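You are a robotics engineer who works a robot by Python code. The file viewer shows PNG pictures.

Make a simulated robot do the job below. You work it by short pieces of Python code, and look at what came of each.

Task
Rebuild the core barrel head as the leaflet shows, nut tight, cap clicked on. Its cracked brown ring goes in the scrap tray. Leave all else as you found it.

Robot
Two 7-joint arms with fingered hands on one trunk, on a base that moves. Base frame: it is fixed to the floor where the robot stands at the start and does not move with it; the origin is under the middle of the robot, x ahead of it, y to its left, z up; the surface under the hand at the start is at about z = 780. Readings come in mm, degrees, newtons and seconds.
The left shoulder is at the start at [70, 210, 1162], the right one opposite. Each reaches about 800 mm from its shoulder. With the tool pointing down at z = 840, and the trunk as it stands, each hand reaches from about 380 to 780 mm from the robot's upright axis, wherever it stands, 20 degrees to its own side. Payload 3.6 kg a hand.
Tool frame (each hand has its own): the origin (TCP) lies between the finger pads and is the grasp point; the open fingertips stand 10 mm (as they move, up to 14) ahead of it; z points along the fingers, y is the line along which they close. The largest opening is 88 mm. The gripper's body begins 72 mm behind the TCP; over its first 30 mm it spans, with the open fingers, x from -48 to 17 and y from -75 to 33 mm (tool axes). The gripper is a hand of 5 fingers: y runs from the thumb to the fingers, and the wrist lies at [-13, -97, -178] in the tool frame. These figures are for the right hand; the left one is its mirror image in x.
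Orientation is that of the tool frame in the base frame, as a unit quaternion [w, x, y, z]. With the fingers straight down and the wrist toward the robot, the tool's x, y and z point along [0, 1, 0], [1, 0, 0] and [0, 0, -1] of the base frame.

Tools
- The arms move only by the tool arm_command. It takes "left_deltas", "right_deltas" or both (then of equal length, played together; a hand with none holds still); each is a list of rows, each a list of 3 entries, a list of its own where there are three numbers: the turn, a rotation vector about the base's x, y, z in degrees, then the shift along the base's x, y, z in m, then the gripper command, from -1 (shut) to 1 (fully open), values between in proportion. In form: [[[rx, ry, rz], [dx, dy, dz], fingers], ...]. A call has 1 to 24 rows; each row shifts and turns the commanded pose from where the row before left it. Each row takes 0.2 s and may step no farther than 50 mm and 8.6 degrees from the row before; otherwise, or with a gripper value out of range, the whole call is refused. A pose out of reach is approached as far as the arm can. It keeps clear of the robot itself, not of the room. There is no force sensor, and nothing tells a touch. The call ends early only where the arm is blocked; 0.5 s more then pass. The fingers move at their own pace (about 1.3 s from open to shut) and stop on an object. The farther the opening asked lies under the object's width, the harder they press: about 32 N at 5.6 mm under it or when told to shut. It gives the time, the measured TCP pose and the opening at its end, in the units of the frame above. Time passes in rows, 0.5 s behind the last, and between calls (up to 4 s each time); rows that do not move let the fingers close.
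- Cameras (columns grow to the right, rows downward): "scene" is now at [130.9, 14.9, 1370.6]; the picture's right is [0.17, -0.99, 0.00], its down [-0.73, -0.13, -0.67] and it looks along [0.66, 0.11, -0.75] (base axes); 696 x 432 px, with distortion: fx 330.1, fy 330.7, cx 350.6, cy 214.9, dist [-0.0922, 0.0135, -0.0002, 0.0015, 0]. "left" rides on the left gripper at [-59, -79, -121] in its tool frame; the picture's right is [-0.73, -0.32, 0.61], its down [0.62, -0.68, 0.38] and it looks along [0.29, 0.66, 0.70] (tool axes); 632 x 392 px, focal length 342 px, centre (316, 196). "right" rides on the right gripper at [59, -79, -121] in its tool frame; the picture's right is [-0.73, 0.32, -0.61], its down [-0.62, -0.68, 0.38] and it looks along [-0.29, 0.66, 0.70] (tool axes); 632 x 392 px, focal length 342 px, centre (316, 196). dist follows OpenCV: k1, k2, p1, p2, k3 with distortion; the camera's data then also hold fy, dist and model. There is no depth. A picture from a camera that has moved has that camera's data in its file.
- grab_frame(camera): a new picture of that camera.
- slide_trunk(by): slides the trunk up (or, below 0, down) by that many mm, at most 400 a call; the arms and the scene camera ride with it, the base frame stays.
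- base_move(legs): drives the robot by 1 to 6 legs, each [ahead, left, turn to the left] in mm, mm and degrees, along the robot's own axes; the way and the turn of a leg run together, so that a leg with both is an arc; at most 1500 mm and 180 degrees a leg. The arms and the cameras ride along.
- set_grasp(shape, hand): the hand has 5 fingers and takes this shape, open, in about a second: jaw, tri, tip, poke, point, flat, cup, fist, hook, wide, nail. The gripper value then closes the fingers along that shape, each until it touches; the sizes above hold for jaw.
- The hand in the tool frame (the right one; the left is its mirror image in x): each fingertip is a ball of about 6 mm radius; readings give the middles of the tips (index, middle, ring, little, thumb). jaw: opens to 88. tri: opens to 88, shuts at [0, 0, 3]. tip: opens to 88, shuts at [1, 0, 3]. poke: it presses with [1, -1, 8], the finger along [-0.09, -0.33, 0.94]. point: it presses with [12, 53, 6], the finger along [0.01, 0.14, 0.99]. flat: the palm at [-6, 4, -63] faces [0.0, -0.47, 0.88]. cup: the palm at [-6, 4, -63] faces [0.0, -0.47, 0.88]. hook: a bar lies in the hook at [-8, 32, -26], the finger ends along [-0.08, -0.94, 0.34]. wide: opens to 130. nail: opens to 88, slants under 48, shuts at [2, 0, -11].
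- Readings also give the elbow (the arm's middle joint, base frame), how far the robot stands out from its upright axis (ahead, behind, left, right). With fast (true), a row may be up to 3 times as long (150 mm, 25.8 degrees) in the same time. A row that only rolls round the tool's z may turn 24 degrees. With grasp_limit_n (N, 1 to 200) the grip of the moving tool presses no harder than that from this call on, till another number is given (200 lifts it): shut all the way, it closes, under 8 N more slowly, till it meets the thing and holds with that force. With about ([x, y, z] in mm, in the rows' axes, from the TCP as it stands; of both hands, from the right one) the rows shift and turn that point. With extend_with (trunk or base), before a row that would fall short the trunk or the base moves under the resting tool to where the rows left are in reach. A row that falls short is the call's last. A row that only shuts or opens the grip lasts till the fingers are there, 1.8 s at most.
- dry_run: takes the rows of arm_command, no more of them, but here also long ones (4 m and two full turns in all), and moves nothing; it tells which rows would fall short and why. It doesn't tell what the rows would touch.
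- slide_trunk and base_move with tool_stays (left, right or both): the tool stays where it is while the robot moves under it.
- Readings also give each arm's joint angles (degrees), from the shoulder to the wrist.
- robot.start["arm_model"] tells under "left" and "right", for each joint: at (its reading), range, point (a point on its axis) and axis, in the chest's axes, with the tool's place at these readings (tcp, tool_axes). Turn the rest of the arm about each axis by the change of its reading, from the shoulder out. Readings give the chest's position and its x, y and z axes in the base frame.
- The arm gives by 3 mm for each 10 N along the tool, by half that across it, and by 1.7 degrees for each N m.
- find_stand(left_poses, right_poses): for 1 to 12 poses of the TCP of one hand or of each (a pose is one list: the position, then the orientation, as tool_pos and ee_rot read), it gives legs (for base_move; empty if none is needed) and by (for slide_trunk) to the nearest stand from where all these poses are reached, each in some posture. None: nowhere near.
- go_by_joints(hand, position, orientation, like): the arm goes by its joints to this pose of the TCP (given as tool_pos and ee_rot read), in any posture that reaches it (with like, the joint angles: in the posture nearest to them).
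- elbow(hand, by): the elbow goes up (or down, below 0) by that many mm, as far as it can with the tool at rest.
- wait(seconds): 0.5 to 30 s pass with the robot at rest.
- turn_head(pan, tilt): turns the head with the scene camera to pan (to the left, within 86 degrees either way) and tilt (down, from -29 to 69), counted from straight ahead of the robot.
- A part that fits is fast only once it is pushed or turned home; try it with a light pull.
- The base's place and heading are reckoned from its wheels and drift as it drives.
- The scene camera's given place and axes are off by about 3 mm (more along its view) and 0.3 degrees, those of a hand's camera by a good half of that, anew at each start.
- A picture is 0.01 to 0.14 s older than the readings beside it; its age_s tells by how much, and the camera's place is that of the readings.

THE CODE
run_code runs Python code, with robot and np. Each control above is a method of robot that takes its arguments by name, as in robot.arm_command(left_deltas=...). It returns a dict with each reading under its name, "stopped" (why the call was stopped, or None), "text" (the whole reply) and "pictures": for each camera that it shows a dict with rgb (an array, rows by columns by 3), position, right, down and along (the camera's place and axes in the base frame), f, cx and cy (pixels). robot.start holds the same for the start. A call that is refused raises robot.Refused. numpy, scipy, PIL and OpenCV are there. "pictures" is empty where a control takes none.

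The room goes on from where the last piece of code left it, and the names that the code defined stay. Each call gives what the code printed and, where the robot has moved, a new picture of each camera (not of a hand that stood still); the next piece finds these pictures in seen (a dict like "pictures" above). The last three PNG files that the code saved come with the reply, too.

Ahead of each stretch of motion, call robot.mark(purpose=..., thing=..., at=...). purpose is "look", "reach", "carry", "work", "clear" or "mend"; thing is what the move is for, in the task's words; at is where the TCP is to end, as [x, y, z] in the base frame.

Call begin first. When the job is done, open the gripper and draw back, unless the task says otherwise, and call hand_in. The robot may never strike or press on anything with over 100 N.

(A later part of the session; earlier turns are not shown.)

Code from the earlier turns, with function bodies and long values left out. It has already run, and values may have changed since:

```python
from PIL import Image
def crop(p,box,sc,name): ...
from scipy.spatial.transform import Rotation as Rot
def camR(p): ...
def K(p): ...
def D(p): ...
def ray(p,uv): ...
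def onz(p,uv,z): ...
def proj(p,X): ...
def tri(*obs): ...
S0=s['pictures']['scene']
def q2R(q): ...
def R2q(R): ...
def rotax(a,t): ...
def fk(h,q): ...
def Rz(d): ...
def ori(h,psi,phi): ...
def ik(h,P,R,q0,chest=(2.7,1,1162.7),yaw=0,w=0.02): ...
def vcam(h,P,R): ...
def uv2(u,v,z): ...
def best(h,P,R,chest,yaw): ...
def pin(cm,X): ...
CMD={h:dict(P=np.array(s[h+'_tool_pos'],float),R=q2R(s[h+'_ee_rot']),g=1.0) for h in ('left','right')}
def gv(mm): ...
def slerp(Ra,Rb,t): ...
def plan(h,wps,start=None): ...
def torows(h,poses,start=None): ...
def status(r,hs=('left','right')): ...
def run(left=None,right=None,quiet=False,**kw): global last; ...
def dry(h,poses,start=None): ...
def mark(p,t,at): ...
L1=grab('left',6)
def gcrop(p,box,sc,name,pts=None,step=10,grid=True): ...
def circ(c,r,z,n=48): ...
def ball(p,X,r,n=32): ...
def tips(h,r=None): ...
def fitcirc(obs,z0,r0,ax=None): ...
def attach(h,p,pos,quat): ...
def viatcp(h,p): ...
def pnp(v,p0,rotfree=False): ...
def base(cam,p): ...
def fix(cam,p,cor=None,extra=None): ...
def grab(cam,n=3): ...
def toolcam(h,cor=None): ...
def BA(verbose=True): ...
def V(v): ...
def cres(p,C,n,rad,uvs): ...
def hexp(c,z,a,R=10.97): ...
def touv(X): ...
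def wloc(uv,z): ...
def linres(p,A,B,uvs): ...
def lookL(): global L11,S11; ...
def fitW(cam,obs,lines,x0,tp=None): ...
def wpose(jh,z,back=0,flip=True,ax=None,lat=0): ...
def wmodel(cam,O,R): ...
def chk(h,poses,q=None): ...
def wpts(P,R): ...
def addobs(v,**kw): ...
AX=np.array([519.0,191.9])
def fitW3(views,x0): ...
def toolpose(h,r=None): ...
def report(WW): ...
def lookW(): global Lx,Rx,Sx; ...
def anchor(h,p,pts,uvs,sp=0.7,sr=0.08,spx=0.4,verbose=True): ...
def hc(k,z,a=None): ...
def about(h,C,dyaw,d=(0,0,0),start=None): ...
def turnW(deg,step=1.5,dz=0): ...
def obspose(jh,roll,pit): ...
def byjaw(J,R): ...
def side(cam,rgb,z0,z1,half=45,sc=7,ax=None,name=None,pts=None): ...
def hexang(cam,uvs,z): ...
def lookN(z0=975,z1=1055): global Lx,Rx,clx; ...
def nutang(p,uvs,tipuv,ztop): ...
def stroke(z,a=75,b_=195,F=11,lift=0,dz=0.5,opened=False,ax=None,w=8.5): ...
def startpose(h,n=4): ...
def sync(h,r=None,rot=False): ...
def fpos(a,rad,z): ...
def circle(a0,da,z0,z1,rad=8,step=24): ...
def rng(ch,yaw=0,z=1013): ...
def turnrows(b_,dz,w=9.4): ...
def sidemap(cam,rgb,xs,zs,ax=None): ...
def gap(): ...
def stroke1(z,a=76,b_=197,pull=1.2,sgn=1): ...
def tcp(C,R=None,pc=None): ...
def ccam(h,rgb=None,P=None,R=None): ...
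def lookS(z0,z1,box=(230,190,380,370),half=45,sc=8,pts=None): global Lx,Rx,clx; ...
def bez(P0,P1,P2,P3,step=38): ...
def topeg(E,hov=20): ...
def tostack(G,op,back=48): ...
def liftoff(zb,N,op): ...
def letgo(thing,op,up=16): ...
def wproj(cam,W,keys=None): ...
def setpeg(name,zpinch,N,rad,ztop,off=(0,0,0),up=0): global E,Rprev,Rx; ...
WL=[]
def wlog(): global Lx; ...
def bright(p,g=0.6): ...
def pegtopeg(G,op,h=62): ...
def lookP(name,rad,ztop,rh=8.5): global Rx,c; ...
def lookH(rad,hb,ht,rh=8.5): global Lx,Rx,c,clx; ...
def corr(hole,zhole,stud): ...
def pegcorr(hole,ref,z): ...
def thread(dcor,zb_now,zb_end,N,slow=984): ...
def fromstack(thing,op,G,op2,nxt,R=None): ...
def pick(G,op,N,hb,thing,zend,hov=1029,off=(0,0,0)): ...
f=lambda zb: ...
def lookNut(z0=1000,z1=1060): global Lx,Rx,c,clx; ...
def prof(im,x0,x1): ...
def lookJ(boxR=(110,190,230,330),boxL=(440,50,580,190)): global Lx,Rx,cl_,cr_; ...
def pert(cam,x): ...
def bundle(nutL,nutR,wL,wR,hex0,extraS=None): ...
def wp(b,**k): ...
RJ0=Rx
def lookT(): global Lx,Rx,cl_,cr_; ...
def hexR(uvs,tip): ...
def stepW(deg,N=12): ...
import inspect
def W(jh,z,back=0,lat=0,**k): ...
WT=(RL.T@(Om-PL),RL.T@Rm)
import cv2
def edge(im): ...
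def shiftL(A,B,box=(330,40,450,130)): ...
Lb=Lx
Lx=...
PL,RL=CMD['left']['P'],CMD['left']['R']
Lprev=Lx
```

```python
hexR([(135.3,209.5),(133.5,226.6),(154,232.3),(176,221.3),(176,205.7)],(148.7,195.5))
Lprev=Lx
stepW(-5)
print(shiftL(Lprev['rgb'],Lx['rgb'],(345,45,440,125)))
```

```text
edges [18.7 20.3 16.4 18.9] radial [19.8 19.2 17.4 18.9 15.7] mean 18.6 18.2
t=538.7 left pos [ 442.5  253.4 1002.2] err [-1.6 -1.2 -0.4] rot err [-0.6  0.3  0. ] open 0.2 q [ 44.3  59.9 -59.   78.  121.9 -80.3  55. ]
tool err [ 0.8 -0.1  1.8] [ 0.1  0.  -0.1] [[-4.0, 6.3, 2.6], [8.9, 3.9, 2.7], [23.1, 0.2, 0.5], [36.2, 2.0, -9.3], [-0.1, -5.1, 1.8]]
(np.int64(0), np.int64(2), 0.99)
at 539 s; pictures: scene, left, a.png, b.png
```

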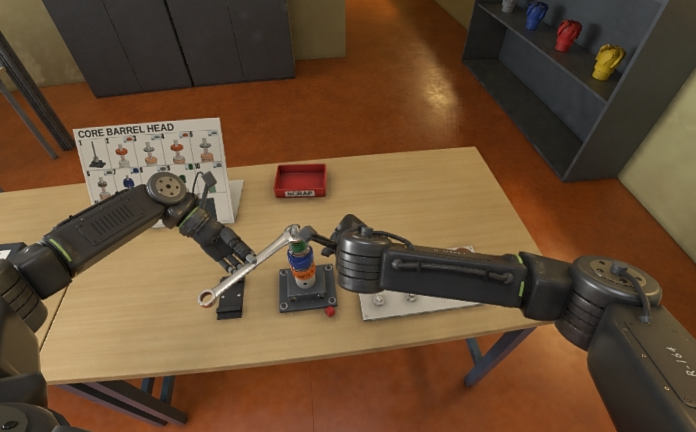

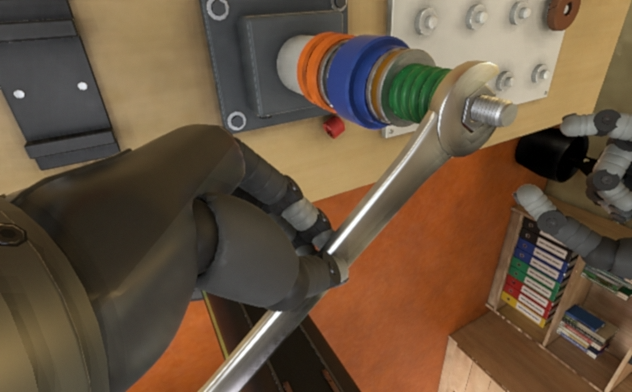

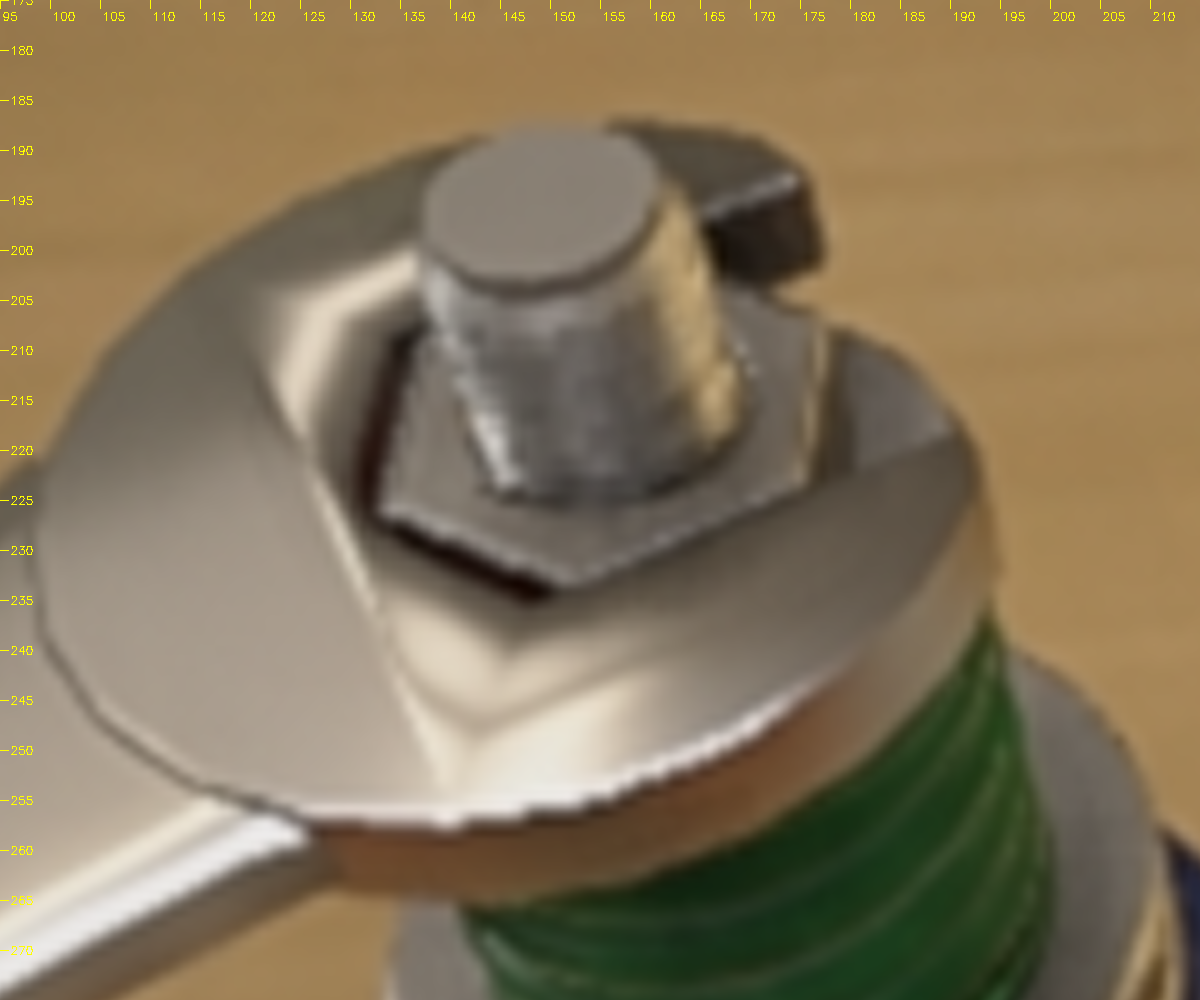

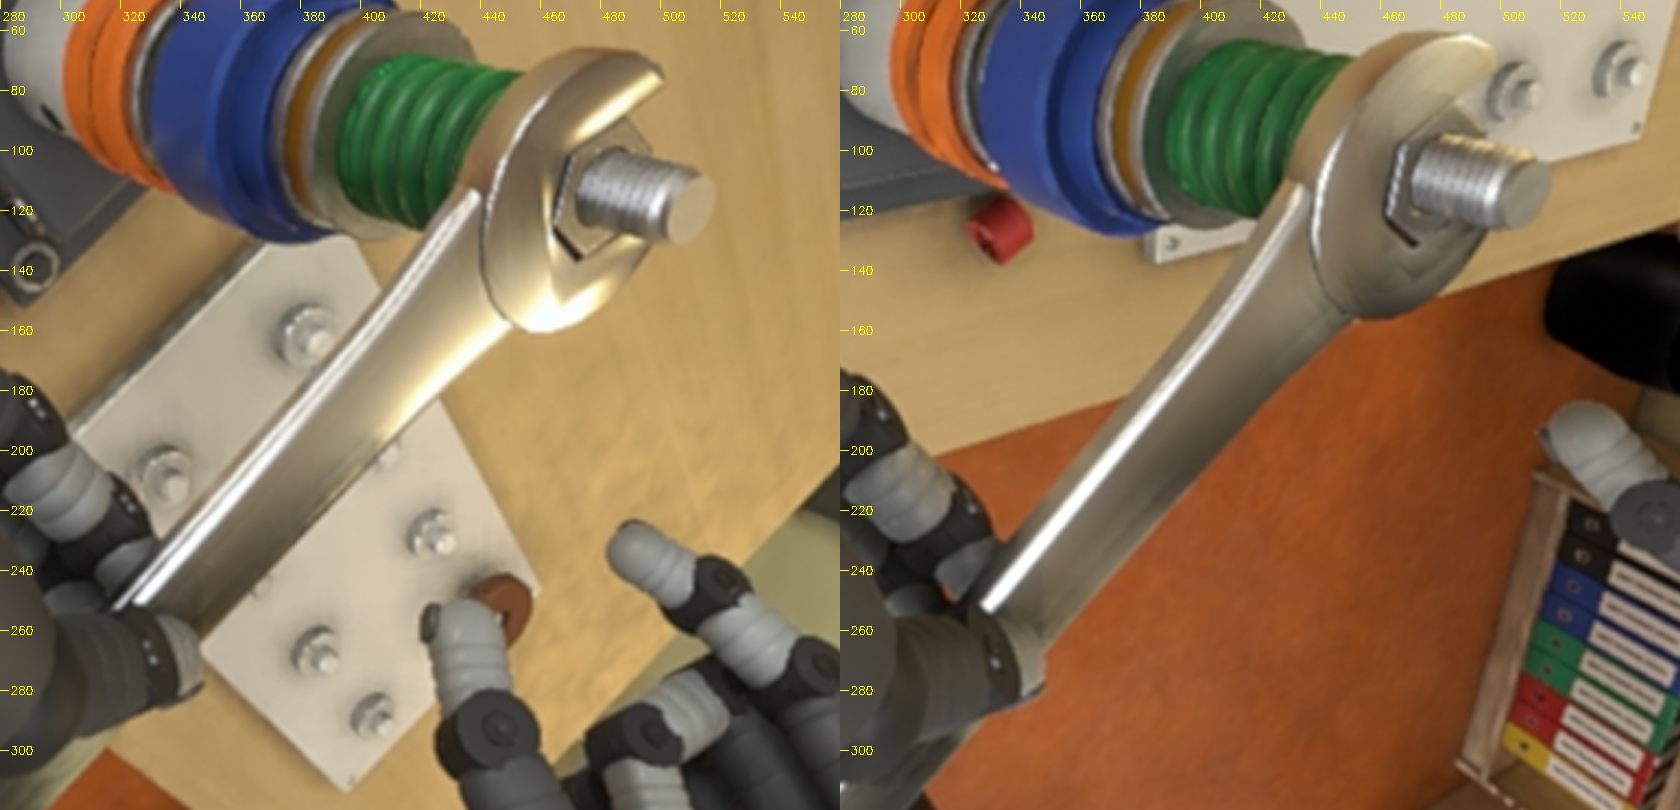

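```python
hexR([(136.5,208),(133,225.7),(152.5,232.6),(175,222.7),(177,206.7)],(149,195.5))
pics=[(k,v) for k,v in globals().items() if isinstance(v,dict) and 'rgb' in v and 'position' in v]
for k,v in pics: print(k,np.array(v['position']).round(0),v['rgb'].shape,end=' | ')
Rnow=grab('right',6)
gcrop(Rnow,(100,170,260,392),5,'a.png',step=10)
```

```text
edges [14.9 16.1 12.4 13.7] radial [14.6 15.4 13.2 13.8 11.3] mean 14.3 13.7
S0 [ 131.   15. 1371.] (432, 696, 3) | L0 [ 322.  279. 1198.] (392, 632, 3) | R0 [ 488.   32. 1210.] (392, 632, 3) | c [ 425.  223. 1126.] (392, 632, 3) | p [ 422.  203. 1138.] (392, 632, 3) | L1 [ 256.  515. 1181.] (392, 632, 3) | S1 [ 130.   15. 1370.] (432, 696, 3) | S2 [ 131.   16. 1510.] (432, 696, 3) | R2 [ 437.  192. 1123.] (392, 632, 3) | L3 [ 470.  331. 1025.] (392, 632, 3) | R3 [ 417.  200. 1188.] (392, 632, 3) | S3 [ 132.   15. 1511.] (432, 696, 3) | fR3 [ 420.  201. 1186.] (392, 632, 3) | fL0 [ 320.  279. 1198.] (392, 632, 3) | fL3 [ 470.  329. 1025.] (392, 632, 3) | R4 [ 422.  203. 1138.] (392, 632, 3) | fR4 [ 425.  204. 1136.] (392, 632, 3) | L4 [ 470.  330. 1025.] (392, 632, 3) | R5 [ 420.  205. 1177.] (392, 632, 3) | S5 [ 132.   15. 1509.] (432, 696, 3) | p4 [ 423.  204. 1136.] (392, 632, 3) | p5 [ 421.  205. 1176.] (392, 632, 3) | pL3 [ 469.  330. 1026.] (392, 632, 3) | pL0 [ 320.  278. 1198.] (392, 632, 3) | R6 [342.  95. 912.] (392, 632, 3) | L6 [529. 307. 929.] (392, 632, 3) | fL6 [529. 306. 930.] (392, 632, 3) | R6b [342.  95. 912.] (392, 632, 3) | S6 [ 131.   14. 1510.] (432, 696, 3) | p6 [343.  97. 910.] (392, 632, 3) | pL6 [529. 306. 930.] (392, 632, 3) | L7 [528. 311. 927.] (392, 632, 3) | L8 [530. 310. 953.] (392, 632, 3) | L9 [530. 310. 953.] (392, 632, 3) | S9 [ 132.   14. 1510.] (432, 696, 3) | R7 [335.  87. 971.] (392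, 632, 3) | p9 [529. 311. 933.] (392, 632, 3) | s9 [ 132.   15. 1515.] (432, 696, 3) | L10 [526. 310. 925.] (392, 632, 3) | S10 [ 131.   14. 1511.] (432, 696, 3) | L11 [528. 310. 937.] (392, 632, 3) | S11 [ 132.   14. 1511.] (432, 696, 3) | L12 [528. 310. 937.] (392, 632, 3) | L13 [525. 316. 961.] (392, 632, 3) | L14 [525. 316. 961.] (392, 632, 3) | L15 [ 448.  376. 1114.] (392, 632, 3) | R15 [ 445.   93. 1180.] (392, 632, 3) | S15 [ 132.   16. 1510.] (432, 696, 3) | Lx [ 523.  336. 1109.] (392, 632, 3) | Rx [ 414.  122. 1145.] (392, 632, 3) | Sx [ 131.   14. 1510.] (432, 696, 3) | cl [391. 417. 992.] (392, 632, 3) | cr [ 446.   96. 1181.] (392, 632, 3) | cc [391. 415. 991.] (392, 632, 3) | L16 [394. 413. 991.] (392, 632, 3) | R16 [ 446.   95. 1182.] (392, 632, 3) | clx [391. 415. 991.] (392, 632, 3) | S [ 131.   15. 1513.] (432, 696, 3) | cs [ 134.   16. 1514.] (432, 696, 3) | RN1 [398.  83. 912.] (392, 632, 3) | c2 [ 439.  194. 1124.] (392, 632, 3) | cs2 [ 133.   17. 1516.] (432, 696, 3) | c0 [ 133.   16. 1376.] (432, 696, 3) | Rprev [ 435.  197. 1170.] (392, 632, 3) | RP1 [452. -63. 941.] (392, 632, 3) | Lnow [393. 412. 991.] (392, 632, 3) | Lnow2 [394. 412. 991.] (392, 632, 3) | tl [ -60.  -82. -123.] (392, 632, 3) | cl_ [ 524.  339. 1112.] (392, 632, 3) | cr_ [ 416.  123. 1145.] (392, 632, 3) | cs_ [ 133.   15. 1516.] (432, 696, 3) | Lnow3 [394. 412. 991.] (392, 632, 3) | cl2 [391. 415. 992.] (392, 632, 3) | Lnow4 [393. 412. 991.] (392, 632, 3) | Sx2 [ 131.   16. 1511.] (432, 696, 3) | Lnow5 [393. 412. 991.] (392, 632, 3) | Lnow6 [393. 412. 991.] (392, 632, 3) | RP3 [ 476. -140.  939.] (392, 632, 3) | RP4 [ 496. -215.  934.] (392, 632, 3) | RP5 [ 578. -190.  939.] (392, 632, 3) | REFring [ 436.  196. 1169.] (392, 632, 3) | RN2 [426.  14. 938.] (392, 632, 3) | Sx3 [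 130.   15. 1510.] (432, 696, 3) | RN3 [402.  93. 924.] (392, 632, 3) | Lc [392. 412. 990.] (392, 632, 3) | c16 [391. 417. 992.] (392, 632, 3) | cra [ 425.  223. 1126.] (392, 632, 3) | LJ0 [ 399.  276. 1109.] (392, 632, 3) | RJ0 [ 415.  121. 1143.] (392, 632, 3) | Lprev [ 510.  335. 1106.] (392, 632, 3) | Lb [ 441.  314. 1108.] (392, 632, 3) |
at 539 s; pictures: a.png
```

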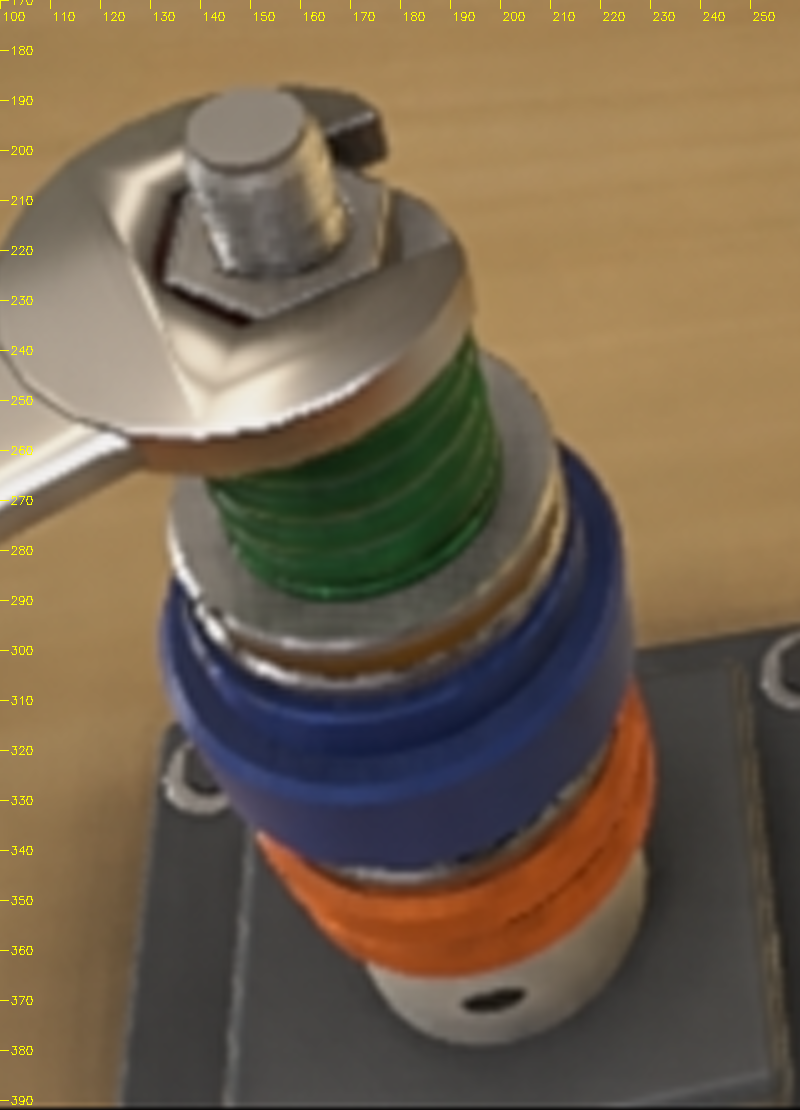

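```python
Image.fromarray(np.hstack([gcrop(p,(100,170,260,392),5,None,step=10) for p in (RJ0,Rnow)])).save('a.png')
for k in ['S0','S1','L0','R0']:
    pass
gcrop(S0,(40,40,260,220),6,'b.png',step=20)
Image.fromarray(np.asarray(L1['rgb']).astype(np.uint8)).resize((1580,980),Image.LANCZOS).save('c.png')
```

```text
at 539 s; pictures: a.png, b.png, c.png
```

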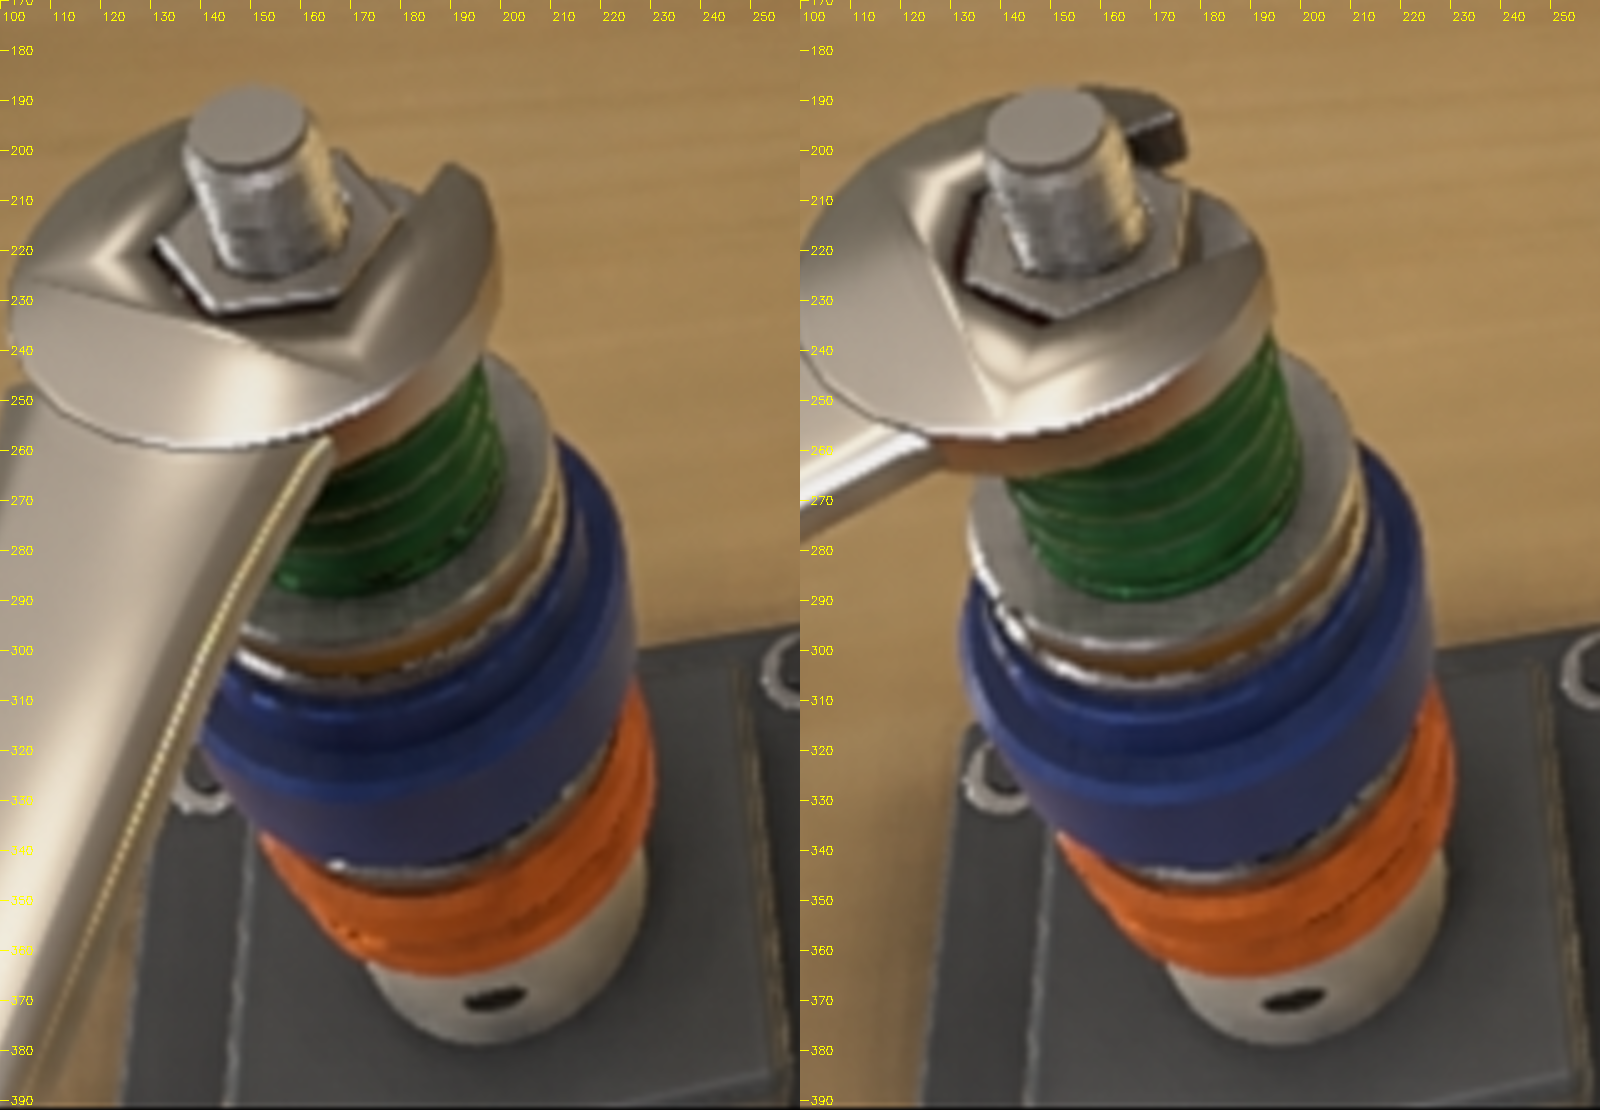

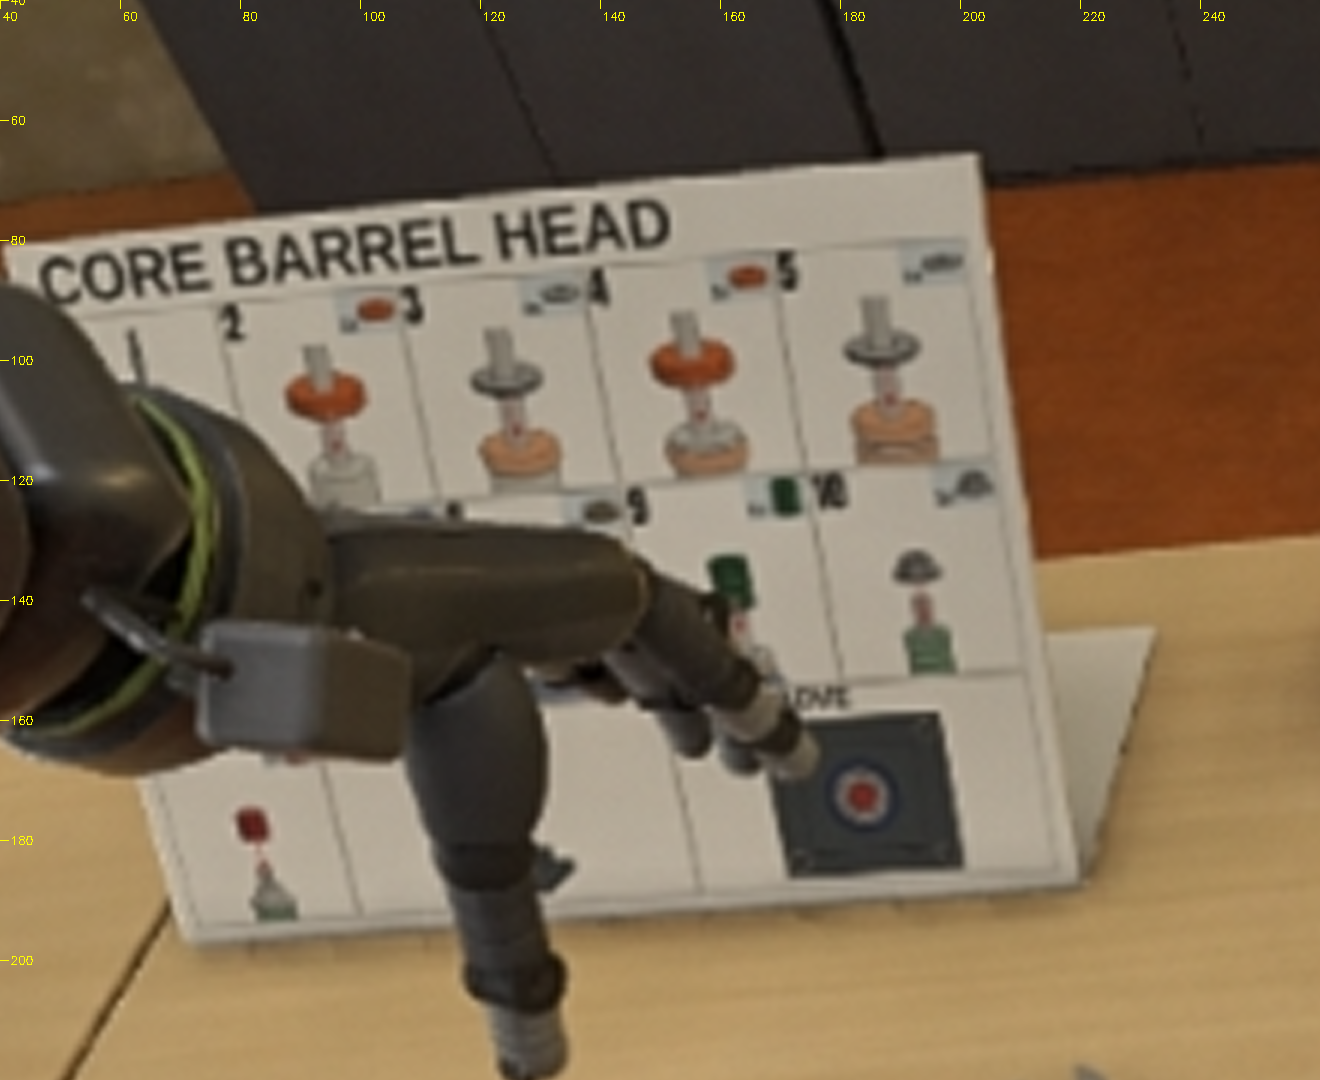

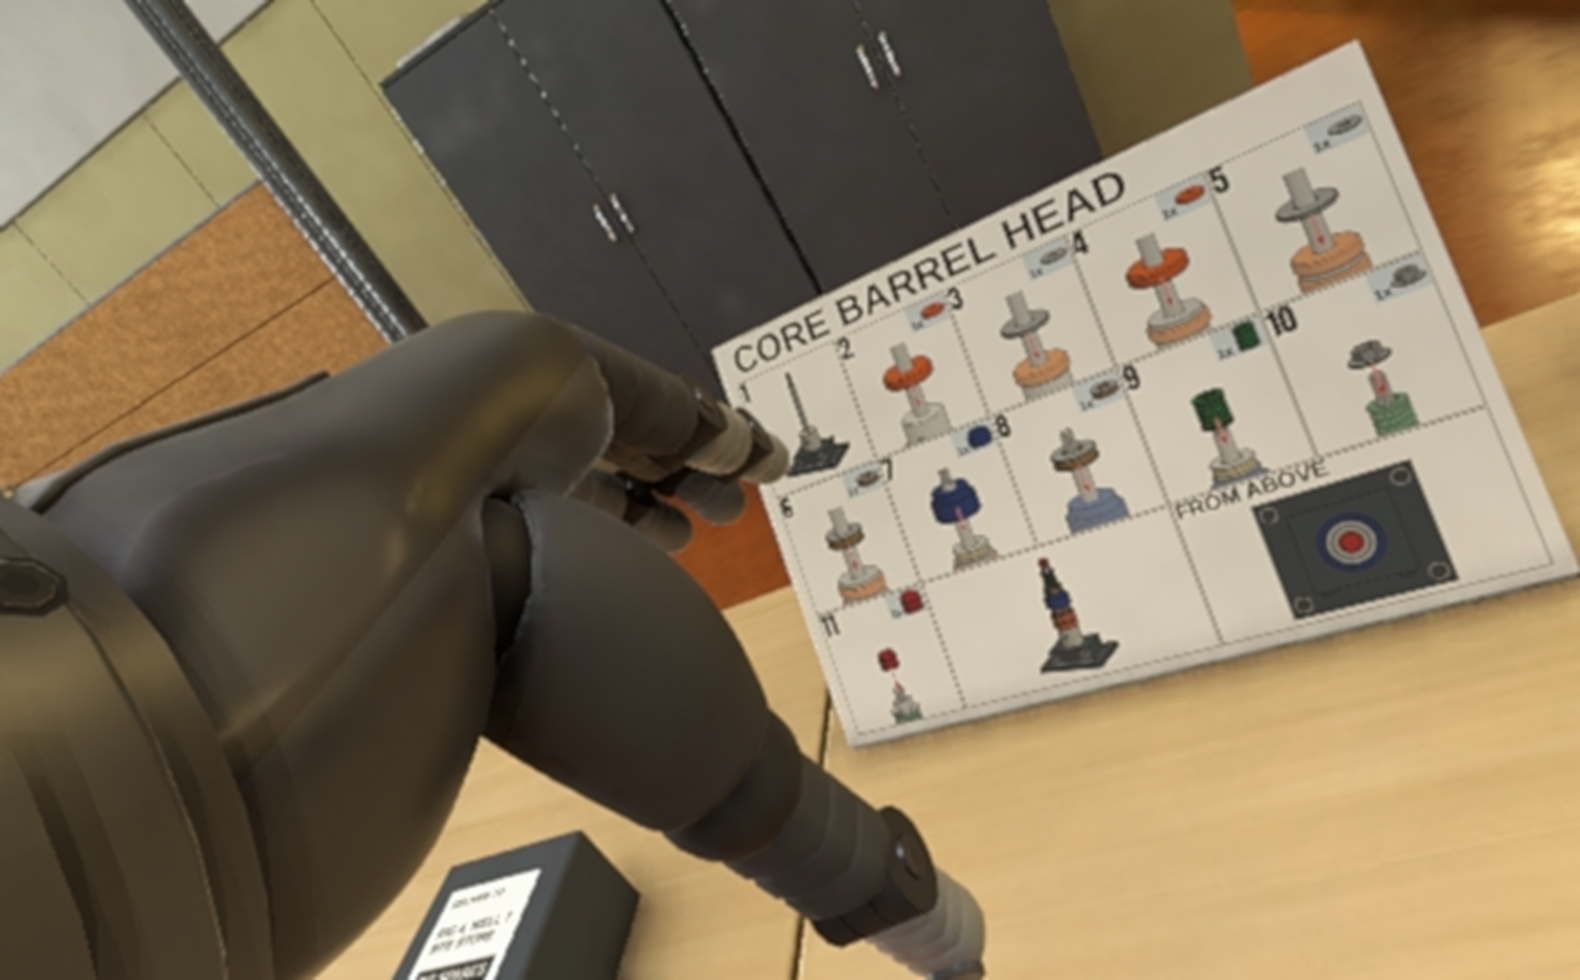

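```python
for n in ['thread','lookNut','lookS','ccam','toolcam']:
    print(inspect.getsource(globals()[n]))
print(type(wlog)); 
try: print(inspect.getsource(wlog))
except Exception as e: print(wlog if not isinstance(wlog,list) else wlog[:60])
ims=[]
for k in ['R2','R4','R5','L3','L4','R15','L15','R16','L16','Rprev','Lnow','Lnow6']:
    p=globals()[k];u=proj(p,np.array([[*AX,1010.]]))[0]
    im=gcrop(p,(u[0]-50,u[1]-50,u[0]+50,u[1]+50),4,None,step=20);cv2.putText(im,k,(150,390),0,1,(255,255,255),2);ims.append(im[:400,:400] if im.shape[0]>=400 and im.shape[1]>=400 else cv2.resize(im,(400,400)))
Image.fromarray(np.vstack([np.hstack(ims[i:i+4]) for i in (0,4,8)])).save('a.png')
```

```text
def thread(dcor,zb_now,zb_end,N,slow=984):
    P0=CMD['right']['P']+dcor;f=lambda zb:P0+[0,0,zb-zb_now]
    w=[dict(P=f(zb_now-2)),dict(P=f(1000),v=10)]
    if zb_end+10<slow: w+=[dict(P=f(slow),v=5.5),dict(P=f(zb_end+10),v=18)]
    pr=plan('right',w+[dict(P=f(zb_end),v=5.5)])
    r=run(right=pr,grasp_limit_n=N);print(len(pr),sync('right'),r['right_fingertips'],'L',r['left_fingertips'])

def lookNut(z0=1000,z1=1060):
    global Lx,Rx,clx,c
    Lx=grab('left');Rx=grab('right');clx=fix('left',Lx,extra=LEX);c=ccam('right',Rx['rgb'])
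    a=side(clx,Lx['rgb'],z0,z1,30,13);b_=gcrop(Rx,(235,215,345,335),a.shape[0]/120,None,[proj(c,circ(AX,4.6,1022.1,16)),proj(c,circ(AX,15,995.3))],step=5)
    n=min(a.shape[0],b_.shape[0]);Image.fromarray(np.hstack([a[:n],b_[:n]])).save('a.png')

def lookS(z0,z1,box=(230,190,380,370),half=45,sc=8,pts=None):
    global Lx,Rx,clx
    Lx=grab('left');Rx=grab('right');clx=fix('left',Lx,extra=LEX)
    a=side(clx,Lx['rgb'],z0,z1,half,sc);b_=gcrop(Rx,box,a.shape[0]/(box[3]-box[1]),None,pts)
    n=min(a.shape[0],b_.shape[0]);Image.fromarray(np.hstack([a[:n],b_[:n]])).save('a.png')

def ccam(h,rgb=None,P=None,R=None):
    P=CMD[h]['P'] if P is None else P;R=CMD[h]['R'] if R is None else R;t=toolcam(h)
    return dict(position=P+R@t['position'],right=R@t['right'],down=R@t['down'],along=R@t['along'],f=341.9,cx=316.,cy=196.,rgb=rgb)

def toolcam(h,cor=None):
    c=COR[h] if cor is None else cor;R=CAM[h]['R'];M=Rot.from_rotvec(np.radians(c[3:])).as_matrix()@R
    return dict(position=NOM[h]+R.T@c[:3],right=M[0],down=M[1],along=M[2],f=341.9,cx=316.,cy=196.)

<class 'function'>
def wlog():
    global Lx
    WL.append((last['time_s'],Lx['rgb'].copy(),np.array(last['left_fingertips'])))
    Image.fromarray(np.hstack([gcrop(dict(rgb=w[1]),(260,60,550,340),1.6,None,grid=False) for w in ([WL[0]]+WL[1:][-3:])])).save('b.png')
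at 539 s; pictures: a.png
```

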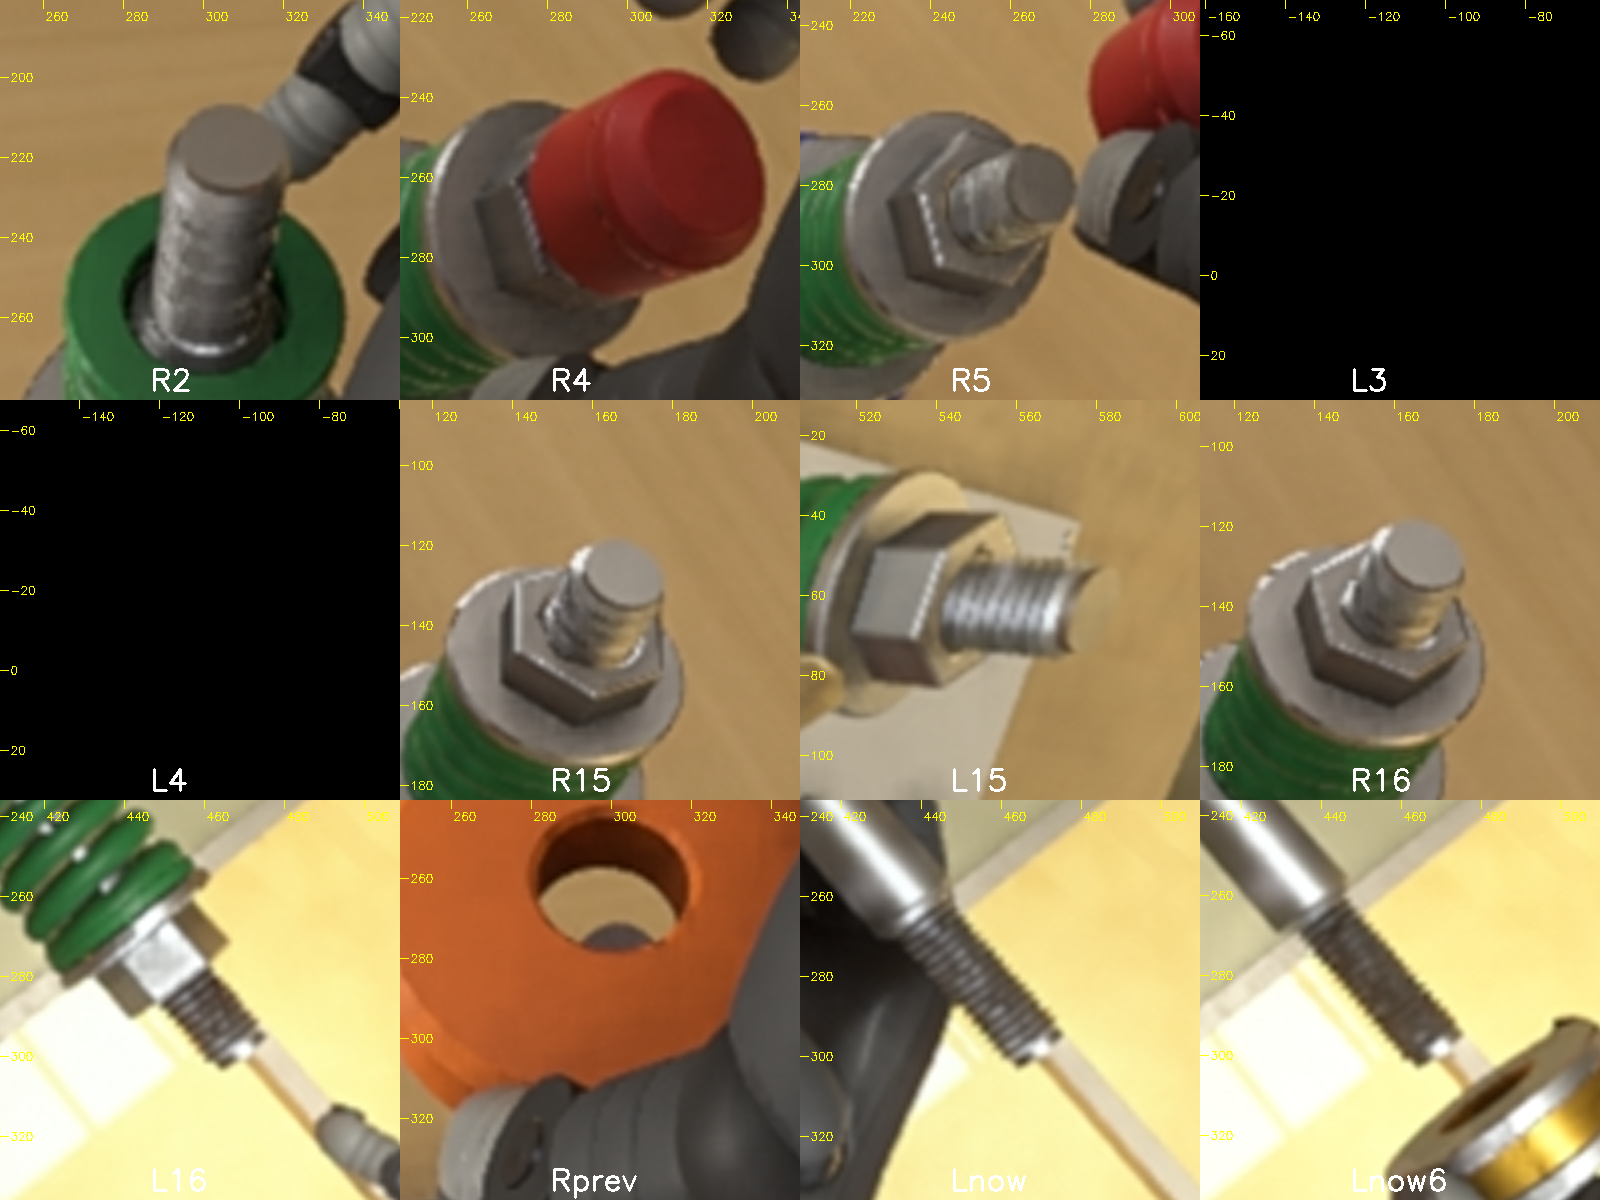

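```python
import types
fs=[k for k,v in globals().items() if isinstance(v,types.FunctionType) and v.__module__ in (None,'__main__',globals().get('__name__'))]
print(fs)
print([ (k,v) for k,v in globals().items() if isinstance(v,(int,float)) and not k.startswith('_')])
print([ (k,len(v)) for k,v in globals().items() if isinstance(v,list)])
print([w[0] for w in WL])
```

```text
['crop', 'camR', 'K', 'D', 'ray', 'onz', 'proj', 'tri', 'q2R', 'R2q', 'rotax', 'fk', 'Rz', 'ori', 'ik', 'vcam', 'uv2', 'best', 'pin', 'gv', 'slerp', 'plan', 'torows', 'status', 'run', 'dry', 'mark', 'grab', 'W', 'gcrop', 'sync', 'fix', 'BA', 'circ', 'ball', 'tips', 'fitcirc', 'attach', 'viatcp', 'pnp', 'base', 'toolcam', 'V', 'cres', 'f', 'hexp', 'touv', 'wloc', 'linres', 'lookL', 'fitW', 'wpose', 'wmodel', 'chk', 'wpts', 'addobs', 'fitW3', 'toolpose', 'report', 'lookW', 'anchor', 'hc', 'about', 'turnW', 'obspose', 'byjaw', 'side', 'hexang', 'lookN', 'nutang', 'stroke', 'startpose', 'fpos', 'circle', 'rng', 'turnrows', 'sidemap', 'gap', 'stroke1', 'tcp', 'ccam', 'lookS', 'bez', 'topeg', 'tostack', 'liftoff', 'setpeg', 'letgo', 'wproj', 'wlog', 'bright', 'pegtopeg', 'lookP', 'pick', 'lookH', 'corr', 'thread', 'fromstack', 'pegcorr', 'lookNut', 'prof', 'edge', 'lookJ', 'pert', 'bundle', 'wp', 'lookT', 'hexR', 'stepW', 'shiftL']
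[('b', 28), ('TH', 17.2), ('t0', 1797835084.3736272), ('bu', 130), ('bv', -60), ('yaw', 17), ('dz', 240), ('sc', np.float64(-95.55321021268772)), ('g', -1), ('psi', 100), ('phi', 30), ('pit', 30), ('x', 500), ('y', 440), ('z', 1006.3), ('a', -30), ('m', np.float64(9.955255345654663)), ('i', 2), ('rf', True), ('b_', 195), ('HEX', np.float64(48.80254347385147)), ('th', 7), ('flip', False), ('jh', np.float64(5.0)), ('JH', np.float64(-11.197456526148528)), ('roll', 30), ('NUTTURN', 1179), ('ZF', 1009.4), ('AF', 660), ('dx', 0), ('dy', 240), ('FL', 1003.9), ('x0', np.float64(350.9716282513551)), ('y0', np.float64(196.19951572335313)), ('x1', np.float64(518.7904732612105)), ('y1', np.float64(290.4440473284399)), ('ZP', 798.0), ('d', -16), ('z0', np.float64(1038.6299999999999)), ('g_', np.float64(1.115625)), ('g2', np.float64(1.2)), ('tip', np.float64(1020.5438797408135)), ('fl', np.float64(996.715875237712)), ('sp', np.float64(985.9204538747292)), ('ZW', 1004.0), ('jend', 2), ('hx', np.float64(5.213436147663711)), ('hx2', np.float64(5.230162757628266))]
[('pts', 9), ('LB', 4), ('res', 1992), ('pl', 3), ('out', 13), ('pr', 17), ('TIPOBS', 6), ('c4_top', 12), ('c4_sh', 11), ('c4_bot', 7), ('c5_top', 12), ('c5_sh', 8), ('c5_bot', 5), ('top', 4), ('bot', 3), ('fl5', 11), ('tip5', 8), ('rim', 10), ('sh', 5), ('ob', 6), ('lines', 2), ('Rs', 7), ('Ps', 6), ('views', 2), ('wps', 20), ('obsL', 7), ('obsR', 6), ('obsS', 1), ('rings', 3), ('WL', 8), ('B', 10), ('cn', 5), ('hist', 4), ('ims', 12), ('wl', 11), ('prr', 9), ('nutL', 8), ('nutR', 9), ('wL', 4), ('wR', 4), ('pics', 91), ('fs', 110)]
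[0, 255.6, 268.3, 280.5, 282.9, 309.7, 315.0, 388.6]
at 539 s; pictures: none, as the robot has not moved
```

```python
import linecache
ks=[k for k in linecache.cache if not k.startswith('/')]
Lprev=Lx
for k in range(2):
    pl=turnW(-6,2.0)
    if 'every row' not in dry('left',pl)['text']: break
    mark('work','nut, with the wrench',pl[-1][0])
    r=run(left=pl,grasp_limit_n=12,quiet=True);e=(np.array(r['left_tool_pos'])-CMD['left']['P'])@CMD['left']['R']
    er=np.degrees(Rot.from_matrix(q2R(r['left_ee_rot'])@CMD['left']['R'].T).as_rotvec())
    sync('left');Lx=grab('left',3);s=shiftL(Lprev['rgb'],Lx['rgb'],(345,45,440,125))
    print(k,'lag',e,er,'shift',s,r['left_fingertips'][4],r['left_joint angles'])
    if e[2]>5 or np.hypot(*s[:2])>4.5 or r['stopped']: break
PL,RL=CMD['left']['P'],CMD['left']['R'];report((PL+RL@WT[0],RL@WT[1]))
lookT()
```

```text
every row is in reach
left fingertips at the last pose, as now bent (base frame): [[454.0, 257.0, 998.0], [444.0, 265.0, 996.0], [433.0, 274.0, 994.0], [430.0, 291.0, 990.0], [448.0, 261.0, 1007.0]]
0 lag [ 1.9 -0.1  3.4] [-0.3  0.5 -0.2] shift (np.int64(0), np.int64(-1), 0.98) [-0.1, -5.1, 1.8] [63.9, 58.0, -86.4, 70.3, 133.0, -80.8, 44.3]
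every row is in reach
left fingertips at the last pose, as now bent (base frame): [[462.0, 263.0, 998.0], [452.0, 272.0, 996.0], [442.0, 283.0, 994.0], [441.0, 299.0, 990.0], [456.0, 268.0, 1007.0]]
1 lag [ 0.9 -0.9  3. ] [-0.2  0.3 -0.1] shift (np.int64(-1), np.int64(0), 0.96) [-0.1, -5.1, 1.8] [83.5, 50.6, -120.4, 62.4, 151.7, -80.3, 29.6]
jaw centre [ 518.5  192.4 1003.8] heading -65.0 pitch -0.0 roll 0.0 axis ahead/left of jaw [0.6 0.3]
at 541 s; pictures: scene, left, a.png, b.png
```

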